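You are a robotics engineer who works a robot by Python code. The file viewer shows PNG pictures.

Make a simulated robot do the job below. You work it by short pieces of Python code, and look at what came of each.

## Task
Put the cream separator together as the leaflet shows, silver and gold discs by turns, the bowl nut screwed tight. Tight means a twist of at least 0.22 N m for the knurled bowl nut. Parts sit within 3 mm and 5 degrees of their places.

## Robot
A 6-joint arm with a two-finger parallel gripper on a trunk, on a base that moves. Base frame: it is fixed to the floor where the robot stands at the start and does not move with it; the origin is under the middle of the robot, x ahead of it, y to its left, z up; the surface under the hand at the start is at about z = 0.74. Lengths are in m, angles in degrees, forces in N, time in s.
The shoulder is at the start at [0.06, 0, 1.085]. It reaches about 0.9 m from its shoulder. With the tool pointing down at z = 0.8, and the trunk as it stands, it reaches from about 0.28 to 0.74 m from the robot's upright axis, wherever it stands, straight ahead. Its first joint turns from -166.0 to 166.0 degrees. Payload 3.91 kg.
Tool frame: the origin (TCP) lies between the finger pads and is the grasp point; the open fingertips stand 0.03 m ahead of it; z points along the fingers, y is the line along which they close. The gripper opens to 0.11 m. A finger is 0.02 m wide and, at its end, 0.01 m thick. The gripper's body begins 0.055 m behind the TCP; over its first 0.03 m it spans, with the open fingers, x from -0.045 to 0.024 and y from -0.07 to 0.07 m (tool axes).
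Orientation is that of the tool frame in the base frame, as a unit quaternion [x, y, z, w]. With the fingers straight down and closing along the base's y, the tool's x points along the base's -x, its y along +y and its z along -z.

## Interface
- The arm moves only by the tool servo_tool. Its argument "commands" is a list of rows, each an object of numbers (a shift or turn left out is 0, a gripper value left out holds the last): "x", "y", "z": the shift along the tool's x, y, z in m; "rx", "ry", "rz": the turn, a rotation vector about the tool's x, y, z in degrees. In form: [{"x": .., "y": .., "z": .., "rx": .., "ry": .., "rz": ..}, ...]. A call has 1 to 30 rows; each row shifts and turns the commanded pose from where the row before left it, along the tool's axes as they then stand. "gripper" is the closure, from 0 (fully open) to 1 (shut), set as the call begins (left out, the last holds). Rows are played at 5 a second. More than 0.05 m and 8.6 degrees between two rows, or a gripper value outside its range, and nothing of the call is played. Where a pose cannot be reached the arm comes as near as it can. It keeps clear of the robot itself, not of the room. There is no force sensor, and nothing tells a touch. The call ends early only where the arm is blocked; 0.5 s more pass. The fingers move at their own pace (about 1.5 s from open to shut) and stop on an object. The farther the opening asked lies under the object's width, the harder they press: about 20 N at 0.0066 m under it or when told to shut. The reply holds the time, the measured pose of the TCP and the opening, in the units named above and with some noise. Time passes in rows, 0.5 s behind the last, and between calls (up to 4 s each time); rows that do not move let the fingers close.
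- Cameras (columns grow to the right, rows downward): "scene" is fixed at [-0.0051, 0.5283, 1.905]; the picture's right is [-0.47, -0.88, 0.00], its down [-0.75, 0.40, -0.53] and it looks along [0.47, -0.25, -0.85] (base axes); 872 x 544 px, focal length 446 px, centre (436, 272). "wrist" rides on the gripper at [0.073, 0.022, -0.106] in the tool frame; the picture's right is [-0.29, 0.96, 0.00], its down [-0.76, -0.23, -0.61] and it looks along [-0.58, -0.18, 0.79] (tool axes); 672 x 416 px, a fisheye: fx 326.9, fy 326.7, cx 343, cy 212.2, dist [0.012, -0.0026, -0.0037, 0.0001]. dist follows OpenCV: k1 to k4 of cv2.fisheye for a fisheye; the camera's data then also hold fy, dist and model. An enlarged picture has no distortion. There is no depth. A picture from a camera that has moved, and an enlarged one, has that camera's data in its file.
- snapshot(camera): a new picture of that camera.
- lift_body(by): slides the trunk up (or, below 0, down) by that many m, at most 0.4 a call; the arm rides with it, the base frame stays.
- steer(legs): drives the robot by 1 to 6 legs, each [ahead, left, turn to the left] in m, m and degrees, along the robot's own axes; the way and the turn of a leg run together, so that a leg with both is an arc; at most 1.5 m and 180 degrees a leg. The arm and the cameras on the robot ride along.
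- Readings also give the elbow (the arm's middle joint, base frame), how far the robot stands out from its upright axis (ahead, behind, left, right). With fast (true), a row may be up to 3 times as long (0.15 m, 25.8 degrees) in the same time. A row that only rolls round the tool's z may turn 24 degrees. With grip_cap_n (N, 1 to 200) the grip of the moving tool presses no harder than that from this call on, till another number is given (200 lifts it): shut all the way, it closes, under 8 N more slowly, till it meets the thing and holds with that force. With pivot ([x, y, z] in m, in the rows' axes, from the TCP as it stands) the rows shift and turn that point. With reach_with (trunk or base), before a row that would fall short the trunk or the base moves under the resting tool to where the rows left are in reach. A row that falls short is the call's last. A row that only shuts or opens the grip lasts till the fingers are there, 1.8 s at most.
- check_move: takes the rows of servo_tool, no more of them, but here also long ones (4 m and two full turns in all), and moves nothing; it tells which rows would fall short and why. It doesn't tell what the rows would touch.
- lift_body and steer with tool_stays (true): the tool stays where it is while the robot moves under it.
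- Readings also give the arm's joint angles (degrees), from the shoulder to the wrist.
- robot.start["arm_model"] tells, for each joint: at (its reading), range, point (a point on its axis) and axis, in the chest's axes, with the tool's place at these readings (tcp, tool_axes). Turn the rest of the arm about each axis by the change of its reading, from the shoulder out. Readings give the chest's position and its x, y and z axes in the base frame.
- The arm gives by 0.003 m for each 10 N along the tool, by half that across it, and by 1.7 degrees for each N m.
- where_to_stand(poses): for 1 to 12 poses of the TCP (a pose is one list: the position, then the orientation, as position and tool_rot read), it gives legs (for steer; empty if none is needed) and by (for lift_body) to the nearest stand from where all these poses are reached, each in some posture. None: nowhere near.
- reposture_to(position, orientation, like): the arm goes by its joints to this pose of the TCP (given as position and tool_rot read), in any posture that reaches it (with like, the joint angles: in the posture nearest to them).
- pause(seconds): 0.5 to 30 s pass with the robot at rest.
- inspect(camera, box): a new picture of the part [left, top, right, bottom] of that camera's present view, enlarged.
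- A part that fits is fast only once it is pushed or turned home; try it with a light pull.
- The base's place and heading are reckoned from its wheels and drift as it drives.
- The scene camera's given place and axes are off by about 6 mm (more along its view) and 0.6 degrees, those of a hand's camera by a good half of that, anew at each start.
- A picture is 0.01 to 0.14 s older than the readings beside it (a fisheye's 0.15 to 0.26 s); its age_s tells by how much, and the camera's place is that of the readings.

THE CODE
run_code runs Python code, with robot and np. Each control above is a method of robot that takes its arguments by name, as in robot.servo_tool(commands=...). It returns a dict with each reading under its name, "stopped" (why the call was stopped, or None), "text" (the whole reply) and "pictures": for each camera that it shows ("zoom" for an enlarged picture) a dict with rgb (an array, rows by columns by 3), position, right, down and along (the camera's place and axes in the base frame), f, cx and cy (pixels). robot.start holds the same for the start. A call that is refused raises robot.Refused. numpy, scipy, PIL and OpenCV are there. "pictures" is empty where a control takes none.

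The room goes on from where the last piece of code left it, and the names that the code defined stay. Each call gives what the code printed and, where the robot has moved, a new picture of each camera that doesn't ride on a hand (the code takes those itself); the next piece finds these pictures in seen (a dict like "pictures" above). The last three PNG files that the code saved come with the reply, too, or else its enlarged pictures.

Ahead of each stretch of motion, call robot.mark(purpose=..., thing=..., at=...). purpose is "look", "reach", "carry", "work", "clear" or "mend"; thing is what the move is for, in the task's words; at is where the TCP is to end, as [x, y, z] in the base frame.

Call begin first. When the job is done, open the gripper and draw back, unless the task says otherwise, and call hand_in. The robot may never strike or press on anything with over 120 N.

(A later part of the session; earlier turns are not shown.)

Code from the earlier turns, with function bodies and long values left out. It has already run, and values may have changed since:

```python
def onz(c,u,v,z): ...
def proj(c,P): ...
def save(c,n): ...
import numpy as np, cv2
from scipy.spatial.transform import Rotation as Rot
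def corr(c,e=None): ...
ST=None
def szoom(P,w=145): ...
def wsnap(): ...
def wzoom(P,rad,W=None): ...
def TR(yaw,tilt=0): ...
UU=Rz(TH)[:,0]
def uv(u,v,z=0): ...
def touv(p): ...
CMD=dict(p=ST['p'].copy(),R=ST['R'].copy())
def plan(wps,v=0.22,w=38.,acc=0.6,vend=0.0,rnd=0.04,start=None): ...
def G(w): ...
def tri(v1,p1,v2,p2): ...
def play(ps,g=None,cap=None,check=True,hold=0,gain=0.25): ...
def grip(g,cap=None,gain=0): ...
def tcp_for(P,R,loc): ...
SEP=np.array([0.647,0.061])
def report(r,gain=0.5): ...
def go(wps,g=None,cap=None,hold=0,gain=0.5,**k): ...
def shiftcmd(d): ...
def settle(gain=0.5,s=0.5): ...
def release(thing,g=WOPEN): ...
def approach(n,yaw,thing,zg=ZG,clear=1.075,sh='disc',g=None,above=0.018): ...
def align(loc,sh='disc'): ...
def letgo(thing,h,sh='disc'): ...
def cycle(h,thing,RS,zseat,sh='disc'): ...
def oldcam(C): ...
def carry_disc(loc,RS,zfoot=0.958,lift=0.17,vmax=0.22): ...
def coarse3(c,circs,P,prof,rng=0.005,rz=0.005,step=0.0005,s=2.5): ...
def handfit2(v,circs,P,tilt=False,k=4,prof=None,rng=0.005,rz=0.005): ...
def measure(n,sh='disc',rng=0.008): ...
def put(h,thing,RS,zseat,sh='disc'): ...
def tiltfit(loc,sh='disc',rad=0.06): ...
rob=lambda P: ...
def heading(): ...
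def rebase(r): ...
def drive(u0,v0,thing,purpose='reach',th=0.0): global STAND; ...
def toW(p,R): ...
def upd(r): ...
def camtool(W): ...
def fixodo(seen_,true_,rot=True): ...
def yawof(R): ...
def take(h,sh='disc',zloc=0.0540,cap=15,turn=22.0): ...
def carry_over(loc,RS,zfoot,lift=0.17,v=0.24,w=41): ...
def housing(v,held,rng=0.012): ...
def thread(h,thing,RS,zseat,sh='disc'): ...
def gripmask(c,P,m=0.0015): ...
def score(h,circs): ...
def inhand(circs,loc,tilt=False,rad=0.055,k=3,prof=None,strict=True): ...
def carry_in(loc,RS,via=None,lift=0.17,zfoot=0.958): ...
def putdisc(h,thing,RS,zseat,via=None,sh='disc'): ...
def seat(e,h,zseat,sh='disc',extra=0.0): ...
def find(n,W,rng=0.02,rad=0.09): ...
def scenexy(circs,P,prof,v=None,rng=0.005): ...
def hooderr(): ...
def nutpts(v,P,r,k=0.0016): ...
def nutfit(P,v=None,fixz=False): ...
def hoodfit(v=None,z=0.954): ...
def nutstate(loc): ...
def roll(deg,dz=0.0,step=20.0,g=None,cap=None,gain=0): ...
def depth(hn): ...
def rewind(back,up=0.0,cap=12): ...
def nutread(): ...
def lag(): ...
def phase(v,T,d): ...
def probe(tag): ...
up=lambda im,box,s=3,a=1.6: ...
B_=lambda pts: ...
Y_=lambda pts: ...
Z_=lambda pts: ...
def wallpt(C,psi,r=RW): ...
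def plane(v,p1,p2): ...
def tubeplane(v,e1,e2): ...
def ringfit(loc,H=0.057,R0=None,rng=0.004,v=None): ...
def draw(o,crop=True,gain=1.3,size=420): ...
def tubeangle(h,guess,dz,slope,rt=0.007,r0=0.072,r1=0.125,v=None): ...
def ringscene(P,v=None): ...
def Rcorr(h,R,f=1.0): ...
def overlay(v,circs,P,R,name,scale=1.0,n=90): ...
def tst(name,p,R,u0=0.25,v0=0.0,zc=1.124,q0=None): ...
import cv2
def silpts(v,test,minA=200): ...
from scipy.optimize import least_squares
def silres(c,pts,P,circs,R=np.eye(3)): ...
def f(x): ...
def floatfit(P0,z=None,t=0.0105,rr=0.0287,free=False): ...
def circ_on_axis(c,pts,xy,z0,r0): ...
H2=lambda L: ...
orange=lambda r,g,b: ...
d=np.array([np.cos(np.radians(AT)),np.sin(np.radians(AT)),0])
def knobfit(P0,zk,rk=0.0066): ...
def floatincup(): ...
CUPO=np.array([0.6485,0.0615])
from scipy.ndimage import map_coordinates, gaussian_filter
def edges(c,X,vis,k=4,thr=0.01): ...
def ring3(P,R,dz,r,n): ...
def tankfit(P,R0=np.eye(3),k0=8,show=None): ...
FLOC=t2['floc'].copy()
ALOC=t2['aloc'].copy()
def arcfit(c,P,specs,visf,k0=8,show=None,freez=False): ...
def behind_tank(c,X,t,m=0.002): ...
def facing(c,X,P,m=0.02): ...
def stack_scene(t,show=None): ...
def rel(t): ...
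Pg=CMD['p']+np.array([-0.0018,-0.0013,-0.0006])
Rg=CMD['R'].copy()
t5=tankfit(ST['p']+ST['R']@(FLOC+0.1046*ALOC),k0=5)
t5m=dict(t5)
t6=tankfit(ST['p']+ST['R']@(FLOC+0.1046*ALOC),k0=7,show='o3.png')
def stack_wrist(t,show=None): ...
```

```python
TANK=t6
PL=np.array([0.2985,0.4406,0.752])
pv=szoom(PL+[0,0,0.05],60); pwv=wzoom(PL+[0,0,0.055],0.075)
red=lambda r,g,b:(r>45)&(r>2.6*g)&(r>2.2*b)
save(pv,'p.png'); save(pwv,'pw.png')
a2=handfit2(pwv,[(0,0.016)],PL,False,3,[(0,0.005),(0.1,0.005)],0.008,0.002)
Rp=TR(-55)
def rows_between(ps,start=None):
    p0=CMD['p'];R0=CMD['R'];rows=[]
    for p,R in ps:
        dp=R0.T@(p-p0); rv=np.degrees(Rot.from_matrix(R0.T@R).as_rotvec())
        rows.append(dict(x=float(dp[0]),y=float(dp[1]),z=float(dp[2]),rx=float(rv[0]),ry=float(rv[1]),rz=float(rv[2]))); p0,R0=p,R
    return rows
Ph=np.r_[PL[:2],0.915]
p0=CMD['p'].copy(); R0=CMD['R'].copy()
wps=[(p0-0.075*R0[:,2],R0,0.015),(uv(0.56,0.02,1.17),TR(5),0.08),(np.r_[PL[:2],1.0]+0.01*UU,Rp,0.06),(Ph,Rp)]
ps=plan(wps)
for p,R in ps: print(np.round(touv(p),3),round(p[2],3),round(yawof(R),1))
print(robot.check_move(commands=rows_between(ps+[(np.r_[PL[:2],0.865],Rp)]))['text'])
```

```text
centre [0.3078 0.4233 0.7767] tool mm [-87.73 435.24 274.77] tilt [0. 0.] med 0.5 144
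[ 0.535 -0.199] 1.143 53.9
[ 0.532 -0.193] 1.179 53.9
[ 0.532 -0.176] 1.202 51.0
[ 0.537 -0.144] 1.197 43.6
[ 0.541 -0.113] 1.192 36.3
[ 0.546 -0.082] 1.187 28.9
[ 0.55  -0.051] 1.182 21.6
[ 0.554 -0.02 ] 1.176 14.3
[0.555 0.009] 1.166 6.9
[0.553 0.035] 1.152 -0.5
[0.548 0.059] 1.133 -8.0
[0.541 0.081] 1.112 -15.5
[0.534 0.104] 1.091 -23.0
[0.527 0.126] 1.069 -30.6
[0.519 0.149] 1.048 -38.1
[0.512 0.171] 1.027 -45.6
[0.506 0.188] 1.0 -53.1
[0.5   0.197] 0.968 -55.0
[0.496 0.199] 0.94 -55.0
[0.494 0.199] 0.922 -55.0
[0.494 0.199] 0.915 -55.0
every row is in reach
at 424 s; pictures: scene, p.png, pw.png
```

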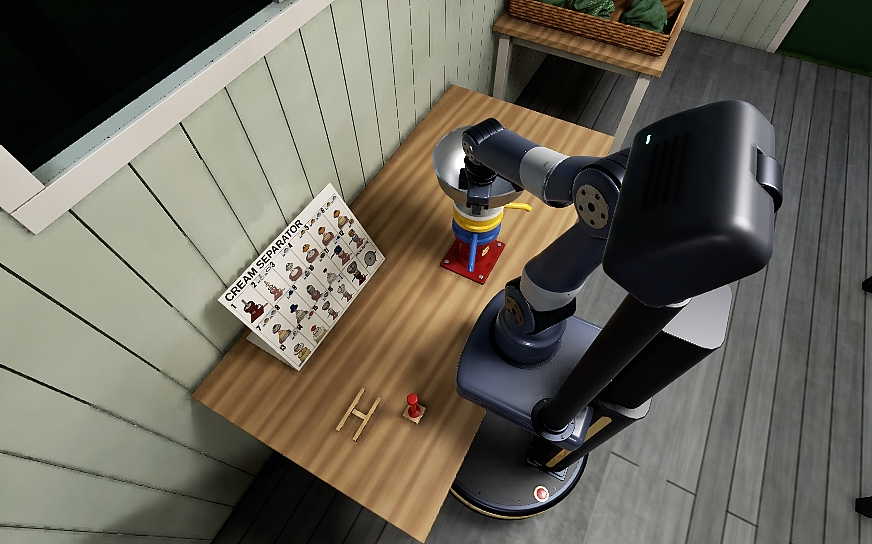

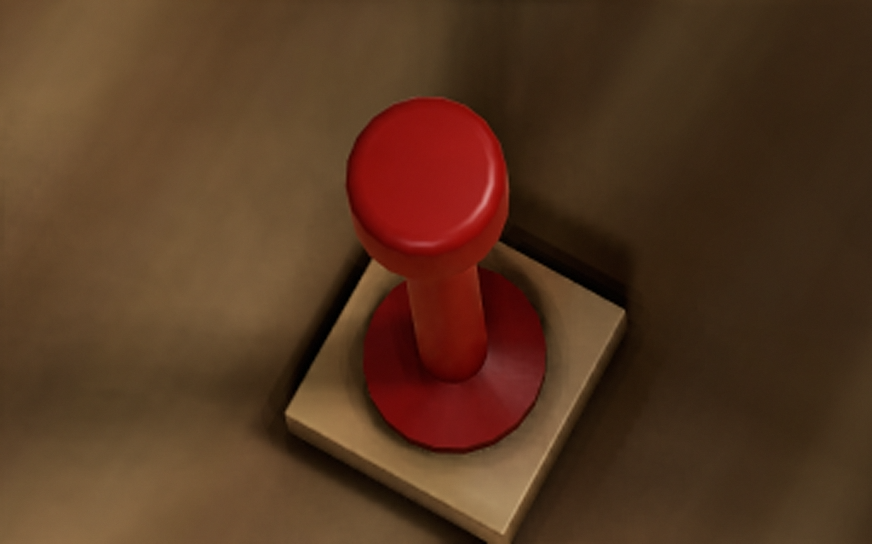

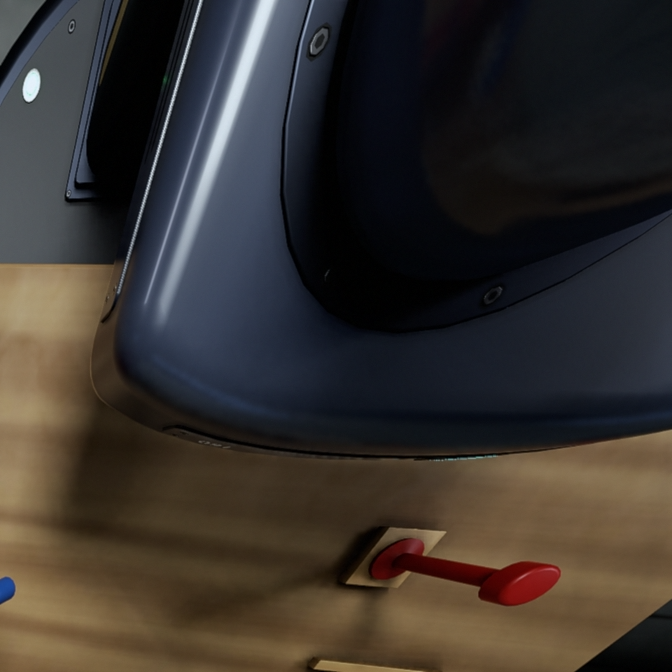

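```python
print(tri(corr(pv),(428,175),corr(pwv),(523,582)))
print(tri(corr(pv),(455,358),corr(pwv),(397,559)))
wps=[(p0-0.085*R0[:,2],R0,0.018),(uv(0.56,0.02,1.17),TR(5),0.08),(np.r_[PL[:2],1.0]+0.01*UU,Rp,0.06),(Ph,Rp)]
ps=plan(wps)
robot.mark(purpose='reach',thing='red plug',at=Ph.tolist())
r=play(ps,g=G(0.044),cap=20,gain=0.5)
settle()
v=wzoom(PL+[0,0,0.06],0.045); save(v,'w.png'); VP=v
sv=szoom(np.r_[SEP,1.08],190); save(sv,'s.png'); SV1=sv
save(wsnap(),'w2.png')
```

```text
[0.2987 0.4395 0.8576]
[0.2982 0.4407 0.7545]
t 428.4 cmd [0.2985 0.4406 0.915 ] err [ 0.3  0.7 -1.7] deg [-0.18 -0.18 -0.24] w 0.0441 q [-51.8, 34.9, 0.0, 122.3, -0.3, 23.0, 141.9] 
t 428.9 cmd [0.2987 0.441  0.9142] err [ 0.  -0.4 -1.7] deg [-0.09 -0.04 -0.12] w 0.0441 q [-51.7, 35.0, 0.0, 122.3, -0.3, 22.9, 141.8]
at 429 s; pictures: scene, w.png, s.png, w2.png
```

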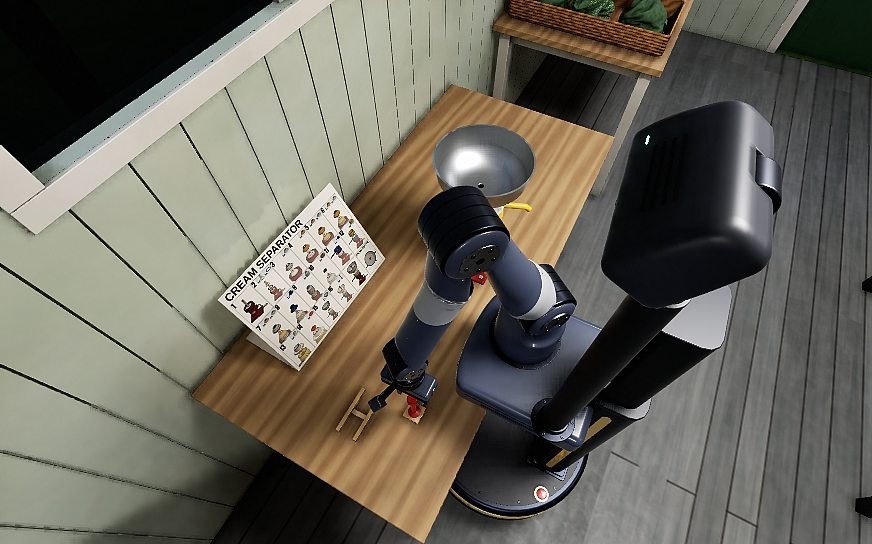

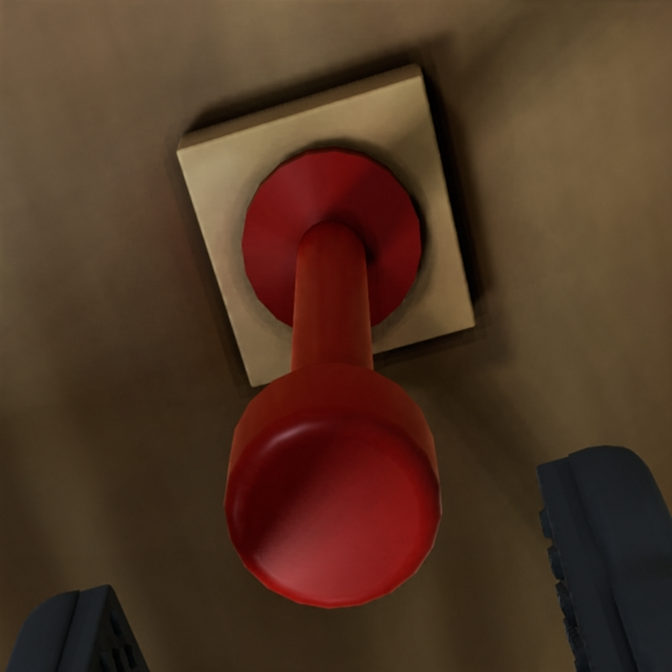

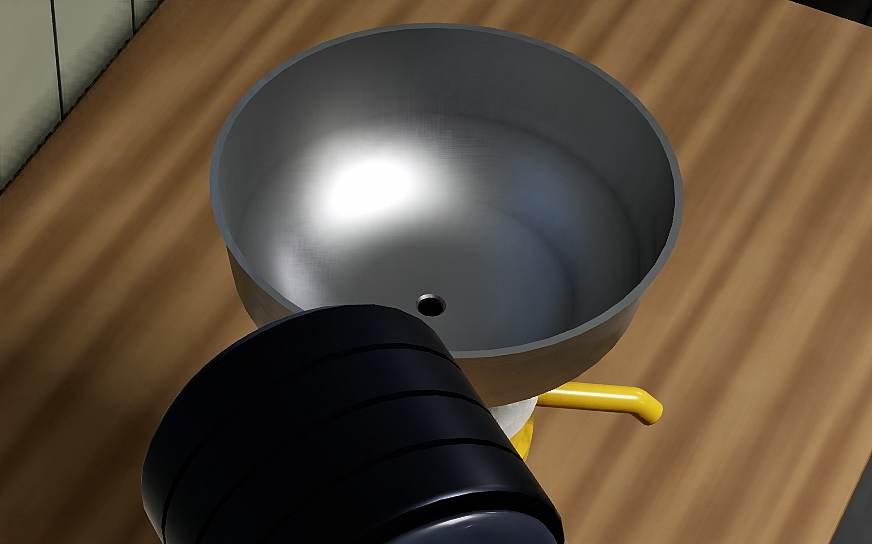

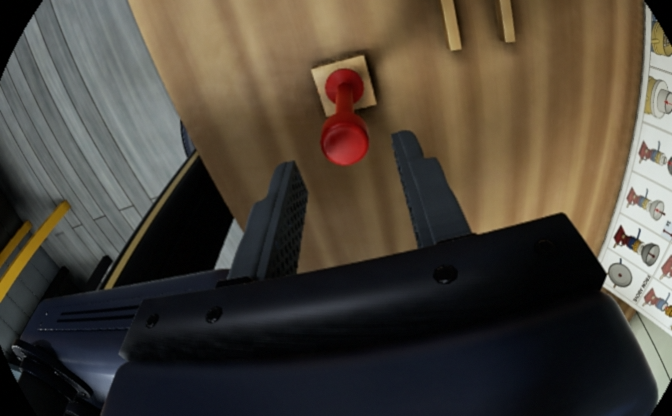

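```python
c=corr(VP)
pts=silpts(VP,red)
fl=pts[(pts[:,1]<318)&~((pts[:,0]>290)&(pts[:,0]<374)&(pts[:,1]>215))]
kn=pts[pts[:,1]>378]
def f(x):
    P=np.array([x[0],x[1],0])
    return np.r_[silres(c,fl,P,[(0.753,x[2]),(0.7545,x[2])]),silres(c,kn,P,[(x[4]-0.002,x[3]),(x[4],x[3]-0.002),(x[5],x[3])])]
s=least_squares(f,[0.2985,0.4406,0.016,0.0125,0.858,0.84],loss='cauchy',x_scale=0.001); print(np.round(s.x,4),np.median(abs(s.fun)))
PX=s.x; print('tool',np.round(1000*ST['R'].T@(np.r_[PX[:2],PX[4]]-ST['p']),1))
print('stem r',np.linalg.norm(onz(c,292,350,0.815)-onz(c,372,350,0.815))/2)
o=scenexy([(0,0.1226),(0,0.1185)],np.r_[0.649,0.0606,1.1466],[(-0.045,0.105),(0,0.118)],v=SV1)
cs1=corr(SV1)
print('hole by scene',onz(cs1,430.5,305,1.0536))
for zz in (1.145,1.1466,1.148,1.15):
    o=scenexy([(0,0.1226),(0,0.1185)],np.r_[0.649,0.0606,zz],[(-0.045,0.105),(0,0.118)],v=SV1)
```

```text
[0.2975 0.4409 0.0159 0.0125 0.8644 0.8468] 0.5444817621431675
tool [ 1.  -0.9 49. ]
stem r 0.0057384233263014384
  scene xy [0.6493 0.0607] off [-2.   0.1] 0.3 223
hole by scene [0.6491 0.0607 1.0536]
  scene xy [0.6507 0.0596] off [-3.4  1.2] 0.31 221
  scene xy [0.6493 0.0607] off [-2.   0.1] 0.3 223
  scene xy [0.6481 0.0616] off [-0.8 -0.8] 0.43 219
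  scene xy [0.6464 0.063 ] off [ 0.9 -2.2] 0.96 218
at 429 s; pictures: none, as the robot has not moved
```

```python
Pg=np.array([0.2977,0.4408,0.865])
robot.mark(purpose='reach',thing='red plug',at=Pg.tolist())
r=go([(Pg,Rp)],v=0.09,gain=0.5)
settle()
def plugfit(foot,axis=np.array([0,0,1.0]),show=None,zfree=False,rk=0.0127):
    """foot: centre of the flange's lower edge; fits flange and knob outline"""
    v=wzoom(foot+0.065*axis,0.045); c=corr(v); pts=silpts(v,red)
    if show: save(v,show)
    return v,c,pts
v,c,pts=plugfit(np.r_[PX[:2],0.753],show='w.png')
```

```text
t 429.9 cmd [0.2977 0.4408 0.865 ] err [0.5 0.3 0.1] deg [-0.29 -0.14 -0.19] w 0.0441 q [-52.0, 44.7, 0.0, 121.3, -0.4, 14.2, 142.2] 
t 430.4 cmd [0.2979 0.441  0.8651] err [ 0.2 -0.2 -0.3] deg [-0.06 -0.09 -0.07] w 0.0441 q [-52.0, 44.7, 0.0, 121.4, -0.4, 14.1, 142.2]
at 430 s; pictures: scene, w.png
```

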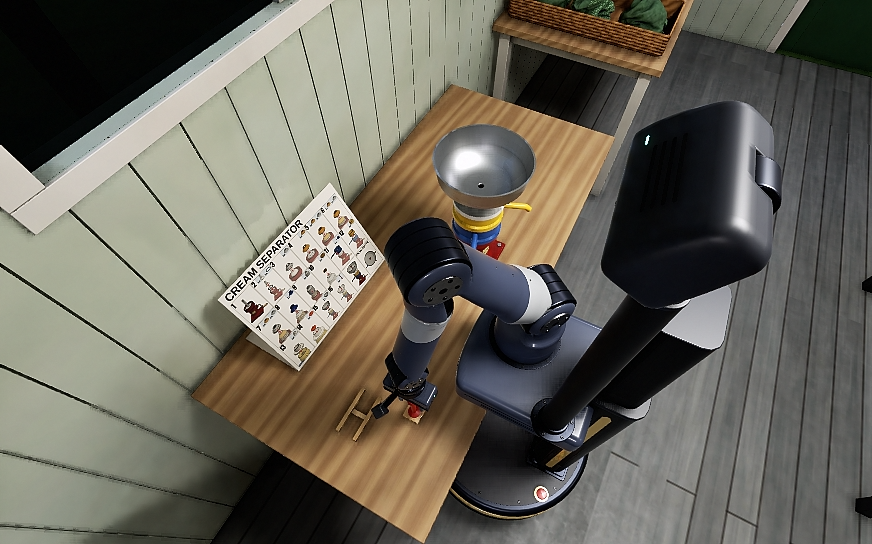

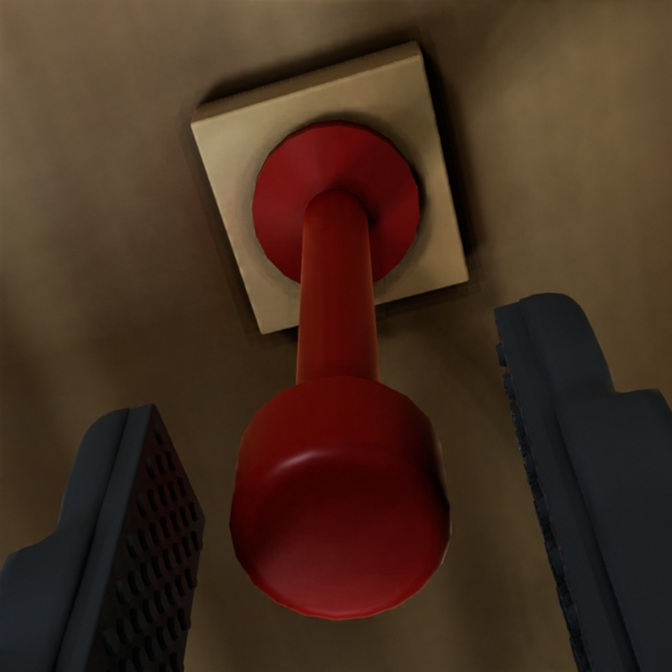

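```python
c2=c; pts2=pts; c1=corr(VP)
fl2=pts2[(pts2[:,1]<275)&~((pts2[:,0]>298)&(pts2[:,0]<376)&(pts2[:,1]>185))]; kn2=pts2[pts2[:,1]>392]
def f(x):
    o=[]
    for cc,a,b,off in [(c1,fl,kn,x[6:8]),(c2,fl2,kn2,np.zeros(2))]:
        P=np.r_[x[:2]+off,0]
        o+= [silres(cc,a,P,[(0.753,x[2]),(0.7545,x[2])]),silres(cc,b,P,[(x[4]-0.002,x[3]),(x[4],x[3]-0.002),(x[5],x[3])])]
    return np.concatenate(o)
s=least_squares(f,[0.2975,0.4409,0.016,0.0125,0.862,0.845,0,0],loss='cauchy',x_scale=0.001); print(np.round(s.x,4),np.median(abs(s.fun)))
PX=s.x; print('knob top in tool',np.round(1000*ST['R'].T@(np.r_[PX[:2],PX[4]]-ST['p']),1))
r=grip(1.0,20)
print(ST['w'])
v,c,pts=plugfit(np.r_[PX[:2],0.753],show='w.png')
```

```text
[ 0.2979  0.4408  0.0158  0.0126  0.8635  0.8469 -0.0004 -0.0002] 0.8507967942912842
knob top in tool [ 0.  -0.1  1.5]
t 431.2 cmd [0.298  0.4409 0.8649] err [-0.4  0.6  0.9] deg [0.01 0.2  0.36] w 0.0253 q [-51.8, 44.7, 0.0, 121.3, 0.4, 14.2, 140.9] 
0.0253
at 431 s; pictures: scene, w.png
```

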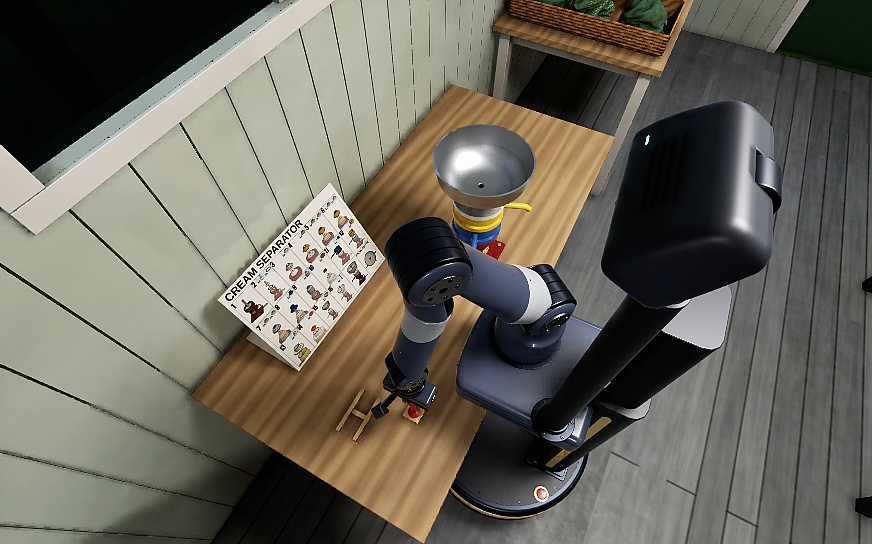

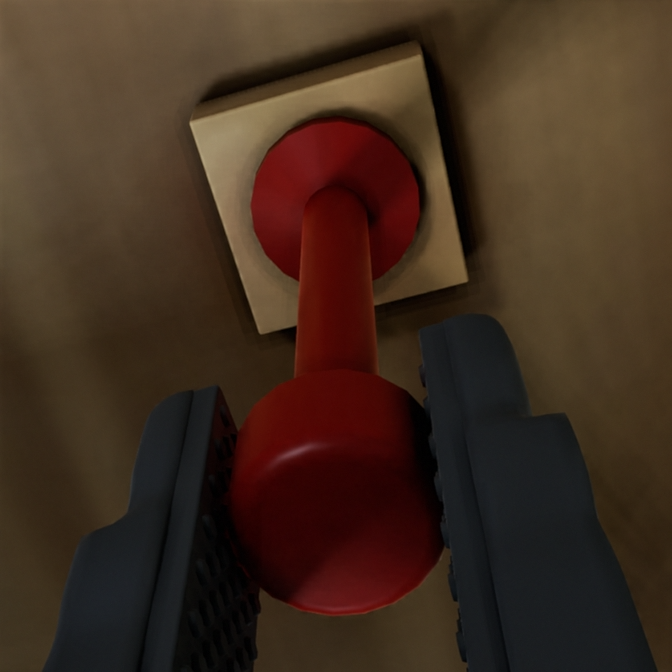

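```python
HOLE=np.array([0.6488,0.0614,1.0536]); PLOC=np.array([0.0003,-0.0001,0.113])
p0=CMD['p'].copy(); Rg=TR(-50)
Pg=tcp_for(HOLE+[0,0,0.065],Rg,PLOC)
wps=[(p0+[0,0,0.14],Rp,0.08),(uv(0.555,-0.04,1.305),Rg,0.10),(np.r_[Pg[:2],1.305],Rg,0.05),(Pg,Rg)]
ps=plan(wps,v=0.22,acc=0.45); print(len(ps))
for p,R in ps: print(np.round(touv(p),3),round(p[2],3),'tip z',round(p[2]-0.126,3),'dist',round(np.linalg.norm(p[:2]-HOLE[:2]),3))
print(robot.check_move(commands=rows_between(ps))['text'])
```

```text
24
[0.493 0.2  ] 0.875 tip z 0.749 dist 0.517
[0.493 0.2  ] 0.901 tip z 0.775 dist 0.517
[0.493 0.199] 0.942 tip z 0.816 dist 0.516
[0.495 0.193] 0.983 tip z 0.857 dist 0.51
[0.499 0.179] 1.021 tip z 0.895 dist 0.496
[0.504 0.159] 1.056 tip z 0.93 dist 0.474
[0.511 0.132] 1.089 tip z 0.963 dist 0.448
[0.517 0.106] 1.122 tip z 0.996 dist 0.421
[0.524 0.08 ] 1.155 tip z 1.029 dist 0.394
[0.531 0.053] 1.188 tip z 1.062 dist 0.367
[0.538 0.027] 1.221 tip z 1.095 dist 0.34
[ 0.544 -0.001] 1.252 tip z 1.126 dist 0.312
[ 0.55  -0.032] 1.276 tip z 1.15 dist 0.28
[ 0.555 -0.066] 1.293 tip z 1.167 dist 0.245
[ 0.559 -0.104] 1.302 tip z 1.176 dist 0.207
[ 0.562 -0.146] 1.305 tip z 1.179 dist 0.166
[ 0.565 -0.188] 1.305 tip z 1.179 dist 0.123
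[ 0.568 -0.231] 1.305 tip z 1.179 dist 0.08
[ 0.57  -0.273] 1.304 tip z 1.178 dist 0.038
[ 0.572 -0.3  ] 1.292 tip z 1.166 dist 0.011
[ 0.573 -0.31 ] 1.271 tip z 1.145 dist 0.001
[ 0.573 -0.311] 1.25 tip z 1.124 dist 0.0
[ 0.573 -0.311] 1.237 tip z 1.111 dist 0.0
[ 0.573 -0.311] 1.232 tip z 1.106 dist 0.0
every row is in reach
at 431 s; pictures: scene
```

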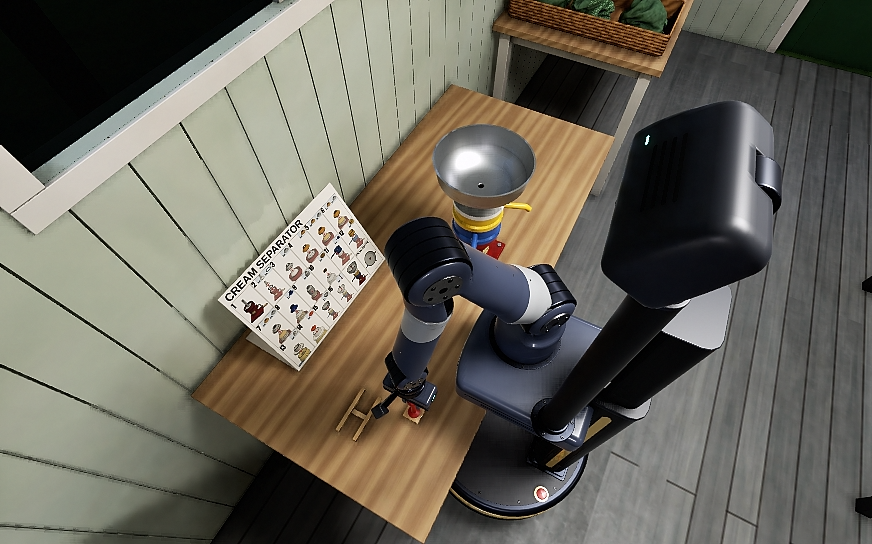

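```python
robot.mark(purpose='carry',thing='red plug',at=Pg.tolist())
r=play(ps,gain=0.5)
settle()
F0=ST['p']+ST['R']@PLOC
v=wzoom(F0+[0,0,-0.01],0.04); save(v,'w.png'); VH=v
sv=szoom(np.r_[SEP,1.10],80); save(sv,'s.png'); SH=sv
save(wsnap(),'w2.png')
```

```text
t 436.9 cmd [0.6491 0.0612 1.2316] err [ 0.4 -0.6 -1.8] deg [0.22 0.15 0.12] w 0.0253 q [49.1, 12.0, 0.0, 81.7, 0.3, 86.5, 35.4] 
t 437.4 cmd [0.6493 0.0609 1.2307] err [ 0.3 -0.3 -0.9] deg [0.09 0.07 0.05] w 0.0253 q [49.1, 12.0, 0.0, 81.7, 0.3, 86.5, 35.4]
at 437 s; pictures: scene, w.png, s.png, w2.png
```

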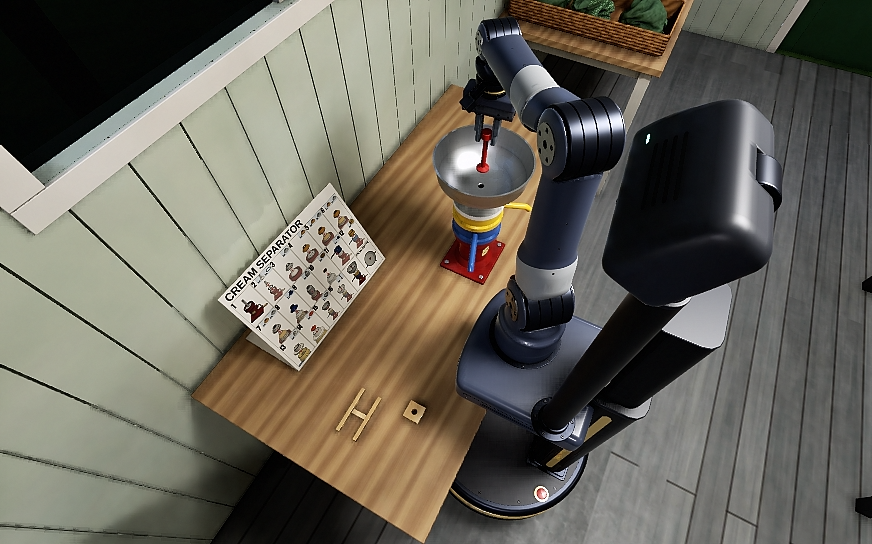

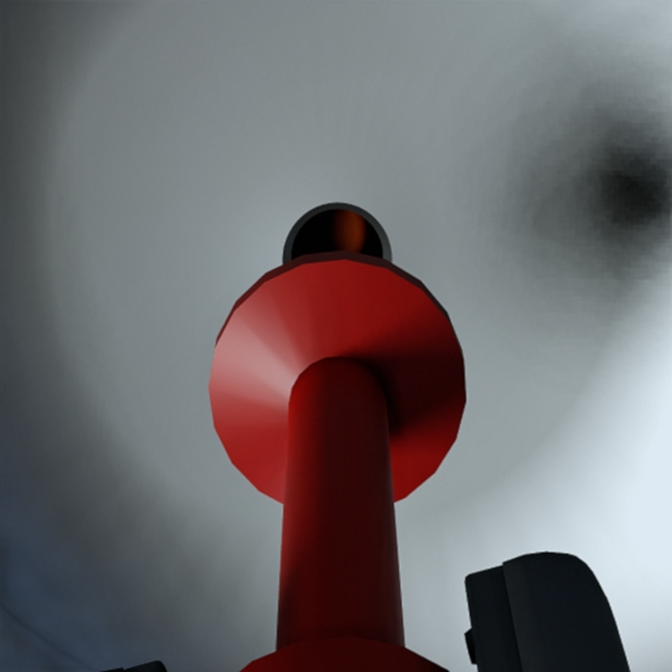

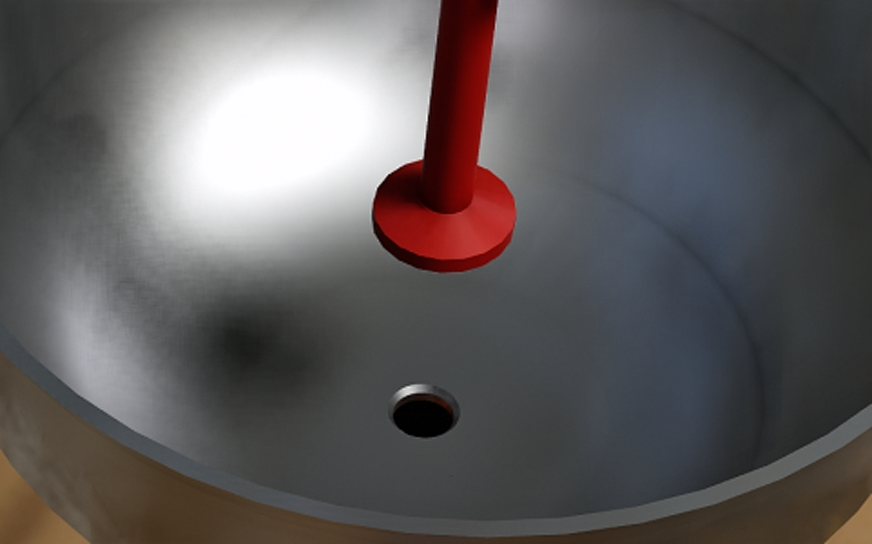

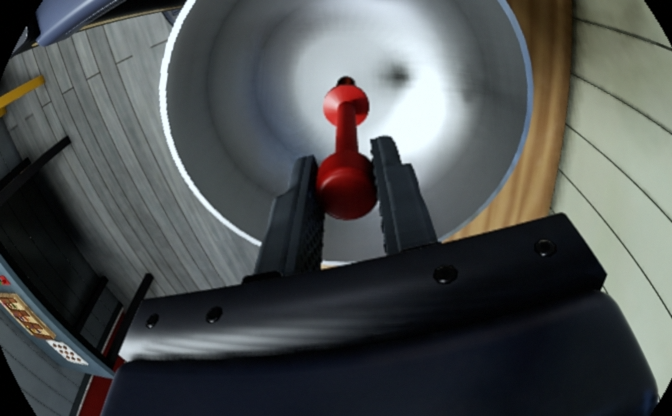

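```python
red2=lambda r,g,b:(r>28)&(r>1.9*g)&(r>1.7*b)
def flange_pts(v,F):
    c=corr(v); pts=silpts(v,red2)
    # keep the outline near the flange, away from the stem
    a=np.array(proj(c,np.array([F+[0,0,0.002],F+[0,0,0.06]])))[:,:2]; u=(a[1]-a[0])/np.linalg.norm(a[1]-a[0]); n=np.array([-u[1],u[0]])
    rp=np.abs(np.array(proj(c,ring3(F,np.eye(3),0.002,0.0158,40)))[:,:2]-a[0])@np.abs(n); rp=np.abs((np.array(proj(c,ring3(F,np.eye(3),0.002,0.0158,40)))[:,:2]-a[0])@n).max()
    al=(pts-a[0])@u; la=np.abs((pts-a[0])@n)
    return c,pts[(al<0)|((la>0.62*rp)&(al<rp))]
def fit_flange(v,F,th=0.0045,rr=0.0158):
    c,pp=flange_pts(v,F)
    s=least_squares(lambda x:silres(c,pp,np.r_[x,F[2]],[(0,rr),(th,rr)]),F[:2],loss='cauchy',x_scale=0.001)
    return np.r_[s.x,F[2]],np.median(abs(s.fun)),np.mean(s.fun)
def fit_hole(v,H,F=None,show=None):
    c=corr(v)
    def vf(X,dz,r_):
        if F is None: return np.ones(len(X),bool)
        px=np.array(proj(c,X))[:,:2]; return silres(c,px,F,[(0,0.0158),(0.0045,0.0158)])>6
    return arcfit(c,H,[(0,0.0089)],vf,k0=6,show=show)
for zf in (0.113,0.1145,0.116):
    F0=ST['p']+ST['R']@np.array([0.0003,-0.0001,zf])
    for th in (0.0035,0.0045):
        a=fit_flange(VH,F0,th); b=fit_flange(SH,F0,th); print(zf,th,'wrist',np.round(a[0],4),round(a[1],2),round(a[2],2),'scene',np.round(b[0],4),round(b[1],2),round(b[2],2))
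F0=ST['p']+ST['R']@np.array([0.0003,-0.0001,0.1145])
Fw=fit_flange(VH,F0)[0]
Hw=fit_hole(VH,HOLE,Fw,'o.png'); Hs=fit_hole(SH,np.r_[0.6491,0.0607,1.0536],None,'o2.png')
v=wzoom(HOLE+[0,0,0.09],0.125)
hr=handfit2(v,[(0,0.1226),(0,0.1185)],np.r_[HOLE[:2],1.1466],False,3,None,0.003,0.003)
```

```text
0.113 0.0035 wrist [0.6487 0.0617 1.1173] 1.78 -6.73 scene [0.647  0.0627 1.1173] 0.51 -0.47
0.113 0.0045 wrist [0.6486 0.0617 1.1173] 2.86 -7.32 scene [0.6471 0.0627 1.1173] 0.64 -0.95
0.1145 0.0035 wrist [0.6489 0.0614 1.1158] 1.18 -5.55 scene [0.6483 0.0618 1.1158] 0.42 -0.37
0.1145 0.0045 wrist [0.6488 0.0614 1.1158] 1.8 -6.24 scene [0.6483 0.0619 1.1158] 0.6 -0.87
0.116 0.0035 wrist [0.6491 0.061  1.1143] 1.14 -4.4 scene [0.6495 0.0609 1.1143] 0.37 -0.26
0.116 0.0045 wrist [0.6491 0.0611 1.1143] 1.06 -5.28 scene [0.6495 0.061  1.1143] 0.58 -0.8
  arc centre [0.6497 0.0595 1.0536] med 0.34 [77]
  arc centre [0.6495 0.0609 1.0536] med 0.52 [130]
  centre [0.6498 0.06   1.1466] tool mm [-1.12 -0.23 83.64] tilt [0. 0.] med 0.53 193
at 437 s; pictures: o.png, o2.png
```

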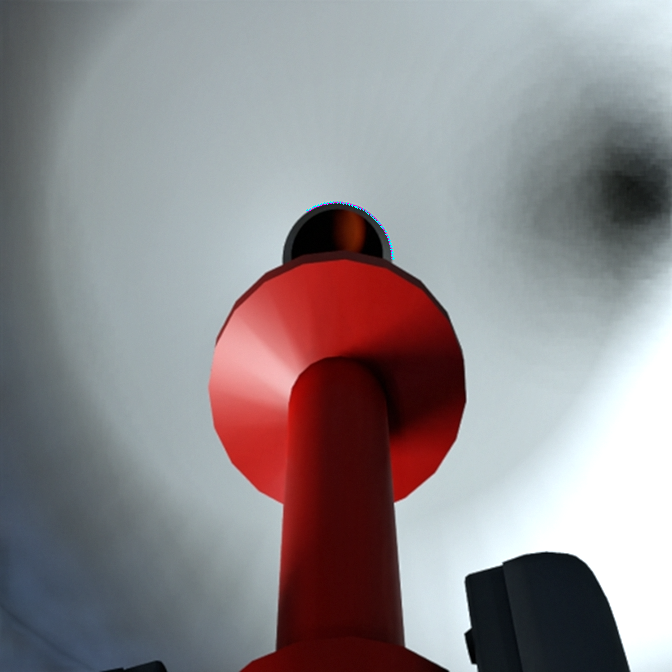

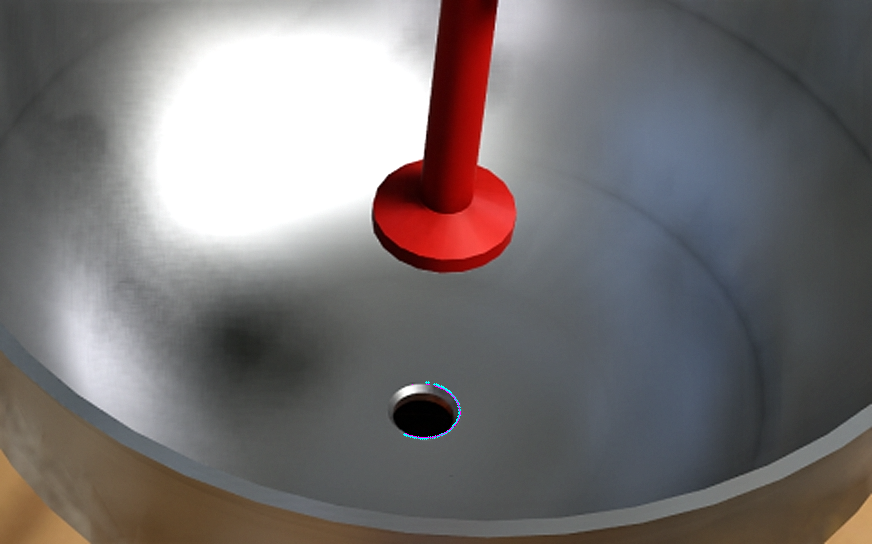

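```python
cw=corr(VH); cs=corr(SH)
def circ_free(c,pts,z):
    Q=np.array([onz(c,u,v_,z)[:2] for u,v_ in pts]); s=least_squares(lambda x:np.linalg.norm(Q-x[:2],axis=1)-x[2],np.r_[Q.mean(0),0.008],x_scale=0.001); return s.x
g=cv2.GaussianBlur(VH['rgb'].astype(np.float32),(0,0),0.8); 
dark=lambda r,g,b:(g<95)&(r<1.6*g+200)
P_=[]
for an in np.radians(np.arange(180,361,10)):
    rr=np.arange(45,66,0.25); q=np.array([337.5,256])+rr[:,None]*np.array([np.cos(an),np.sin(an)]); val=map_coordinates(g[...,1],[q[:,1],q[:,0]],order=1)
    j=np.argmax(val[4:]-val[:-4])+2; P_.append(q[j])
hw_=circ_free(cw,P_[1:-1],1.0536); print('hole wrist',np.round(hw_,4))
print('hole scene',np.round(circ_free(cs,[(388,409),(461,412),(424,383),(425,438)],1.0536),4))
g=cv2.GaussianBlur(VH['rgb'].astype(np.float32),(0,0),0.8); P2=[]
for an in np.radians(np.r_[np.arange(125,416,6)]):
    rr=np.arange(112,145,0.25); q=np.array([337.5,385])+rr[:,None]*np.array([np.cos(an),np.sin(an)]); val=map_coordinates(g[...,2],[q[:,1],q[:,0]],order=1)
    j=np.argmax(val[4:]-val[:-4])+2
    if not(300<q[j][0]<378 and q[j][1]<300): P2.append(q[j])
P2=np.array(P2)
for zf in (0.1145,0.116,0.1175):
    F0=ST['p']+ST['R']@np.array([0.0003,-0.0001,zf])
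    s=least_squares(lambda x:silres(cw,P2,np.r_[x[:2],F0[2]],[(0,x[2]),(0.0035,x[2])]),np.r_[F0[:2],0.0158],loss='cauchy',x_scale=0.001)
    b=fit_flange(SH,F0,0.0035)[0]
    print(zf,'wrist flange',np.round(s.x,4),round(np.median(abs(s.fun)),2),'hole-flange wrist',np.round(1000*(hw_[:2]-s.x[:2]),1),'scene',np.round(1000*(circ_free(cs,[(388,409),(461,412),(424,383),(425,438)],1.0536)[:2]-b[:2]),1))
```

```text
hole wrist [0.6498 0.06   0.0085]
hole scene [0.6489 0.0604 0.0086]
0.1145 wrist flange [0.6489 0.0614 0.0159] 0.43 hole-flange wrist [ 0.8 -1.5] scene [ 0.6 -1.5]
0.116 wrist flange [0.6491 0.061  0.016 ] 0.42 hole-flange wrist [ 0.6 -1. ] scene [-0.6 -0.6]
0.1175 wrist flange [0.6493 0.0605 0.0162] 0.41 hole-flange wrist [ 0.4 -0.5] scene [-1.8  0.3]
at 437 s; pictures: none, as the robot has not moved
```

```python
PLOC=np.array([0.0003,-0.0001,0.1148])
F0=ST['p']+ST['R']@PLOC; Rg=ST['R'].copy()
Pg=ST['p']+np.array([0.0007,-0.0013,1.0536+0.0125-F0[2]])
robot.mark(purpose='carry',thing='red plug',at=Pg.tolist())
r=go([(Pg,Rg)],v=0.07,gain=0.5)
settle()
def plugrel():
    F0=ST['p']+ST['R']@PLOC
    v=wzoom(np.r_[HOLE[:2],1.1466],0.125)
    hr=handfit2(v,[(0,0.1226),(0,0.1185)],np.r_[0.6498,0.060,1.1466],False,3,None,0.003,0.003)
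    sv=szoom(np.r_[SEP,1.07],45); save(sv,'s.png')
    b=fit_flange(sv,F0,0.0035)
    vw=wzoom(F0,0.03); save(vw,'w.png'); a=fit_flange(vw,F0,0.0035)
    print('flange z',round(F0[2],4),'wrist: rim - flange',np.round(1000*(hr['P'][:2]-F0[:2]),1),'(fit',np.round(1000*(hr['P'][:2]-a[0][:2]),1),') scene: hole - flange',np.round(1000*(np.array([0.6489,0.0604])-b[0][:2]),1),round(b[1],2))
    return hr
hr=plugrel()
```

```text
t 438.8 cmd [0.6501 0.0594 1.1809] err [ 2.4  1.4 -0.2] deg [0.09 0.08 0.01] w 0.0253 q [49.1, 14.3, 0.0, 87.6, 0.3, 78.3, 35.4] 
t 439.3 cmd [0.6513 0.0602 1.1808] err [1.3 0.7 0.2] deg [ 0.06 -0.06  0.  ] w 0.0253 q [49.1, 14.3, 0.0, 87.6, 0.3, 78.4, 35.4] 
  centre [0.6488 0.061  1.1465] tool mm [ 2.28 -2.16 34.43] tilt [0. 0.] med 0.55 166
flange z 1.0661 wrist: rim - flange [-2.6 -0.2] (fit [-3.1  0.3] ) scene: hole - flange [-3.3  0. ] 1.23
at 439 s; pictures: scene, s.png, w.png
```

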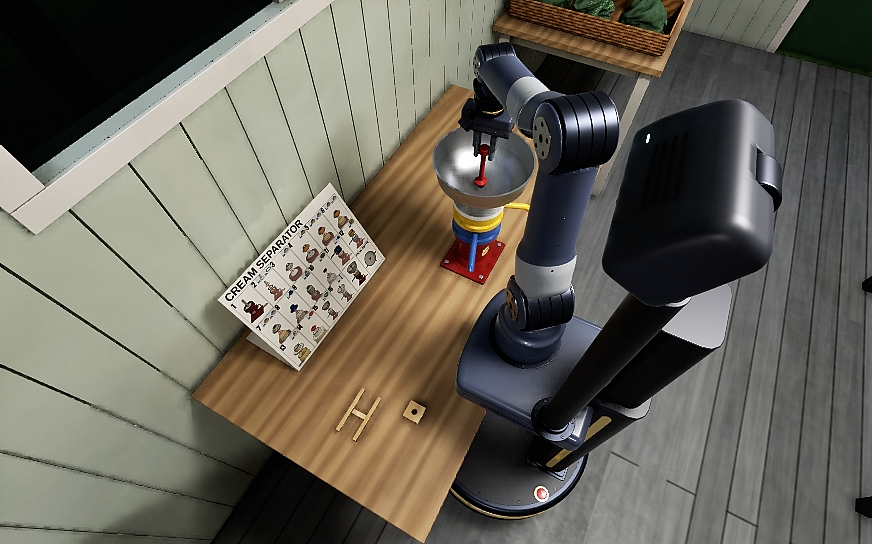

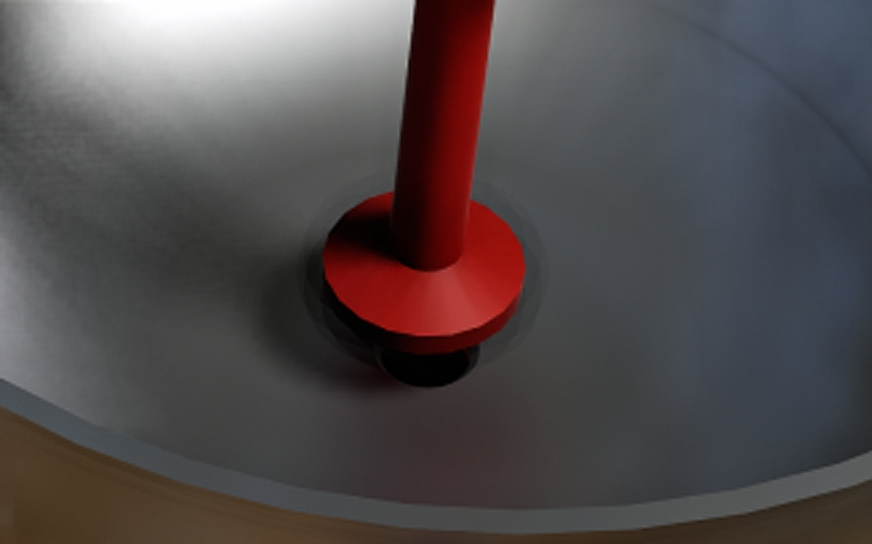

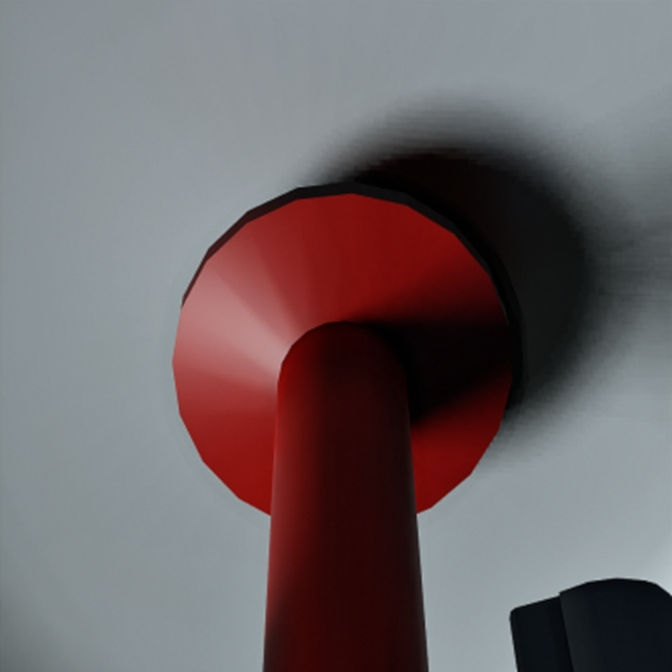

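```python
p0=ST['p'].copy(); Rg=ST['R'].copy()
P1=p0+np.array([-0.0023,0,-0.002]); P2=P1+np.array([0,0,-0.0075])
robot.mark(purpose='carry',thing='red plug',at=P2.tolist())
r=go([(P1,Rg,0.001),(P2,Rg)],v=0.014,gain=0)
settle(0)
hr=plugrel()
```

```text
t 440.4 cmd [0.6497 0.0605 1.1714] err [-0.3 -1.3 -0.8] deg [0.   0.02 0.06] w 0.0253 q [49.3, 14.3, 0.0, 89.3, 0.2, 76.7, 35.2] 
t 440.9 cmd [0.6497 0.0605 1.1714] err [-0.2 -1.2 -0.7] deg [ 0.09 -0.07  0.01] w 0.0253 q [49.3, 14.3, 0.0, 89.2, 0.3, 76.7, 35.2] 
  centre [0.6495 0.0611 1.1459] tool mm [ 0.48  0.21 25.46] tilt [0. 0.] med 0.51 169
flange z 1.0566 wrist: rim - flange [ 0.3 -0.1] (fit [-0.1  0.5] ) scene: hole - flange [-0.6  0.4] 1.31
at 441 s; pictures: scene, s.png, w.png
```

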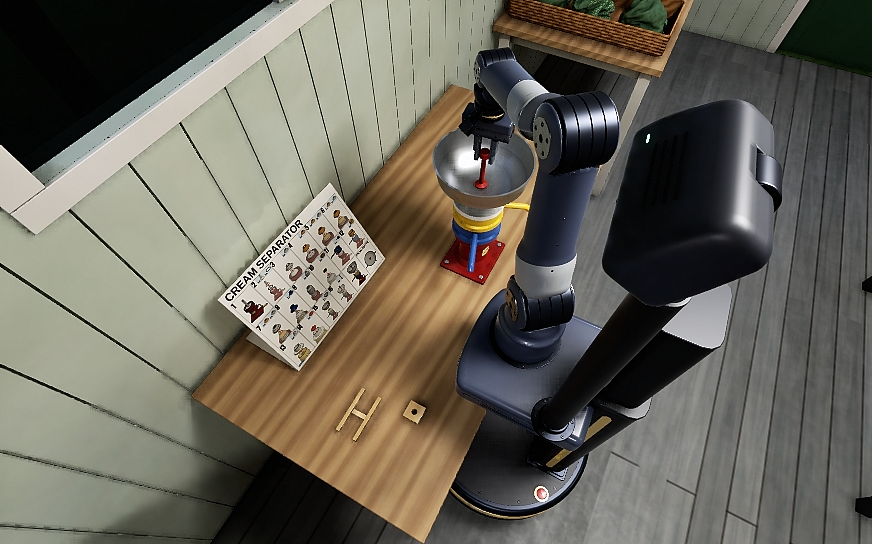

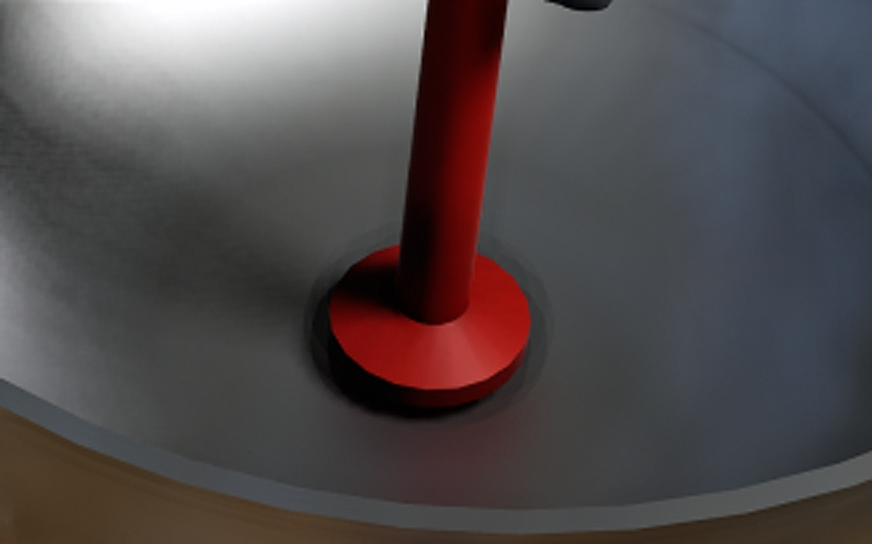

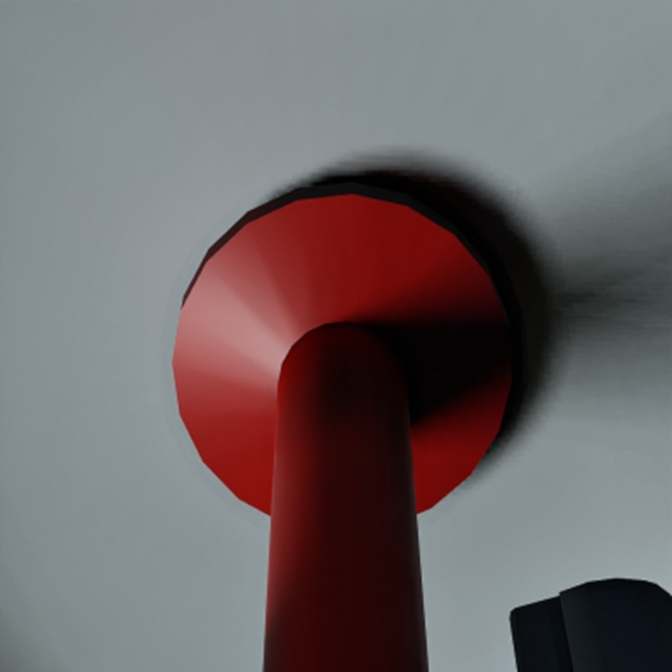

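```python
p0=CMD['p'].copy(); Rg=CMD['R'].copy()
P2=p0+np.array([0,0,-0.0052])
robot.mark(purpose='work',thing='red plug',at=P2.tolist())
r=play([((p0+P2)/2,Rg),(P2,Rg)],gain=0)
settle(0)
hr=plugrel()
```

```text
t 441.5 cmd [0.6497 0.0605 1.1662] err [-0.7  0.3  0.8] deg [-0.05 -0.1   0.06] w 0.0253 q [49.2, 14.4, 0.0, 89.8, 0.2, 75.9, 35.3] 
t 442.0 cmd [0.6497 0.0605 1.1662] err [-0.6  0.3  0.8] deg [-0.05 -0.08  0.06] w 0.0253 q [49.2, 14.5, 0.0, 89.8, 0.2, 75.9, 35.3] 
  centre [0.6496 0.0608 1.1448] tool mm [ 0.15  0.08 21.43] tilt [0. 0.] med 0.55 180
flange z 1.0514 wrist: rim - flange [ 0.5 -0.4] (fit [0.  0.2] ) scene: hole - flange [-1.4  1. ] 1.17
at 442 s; pictures: scene, s.png, w.png
```

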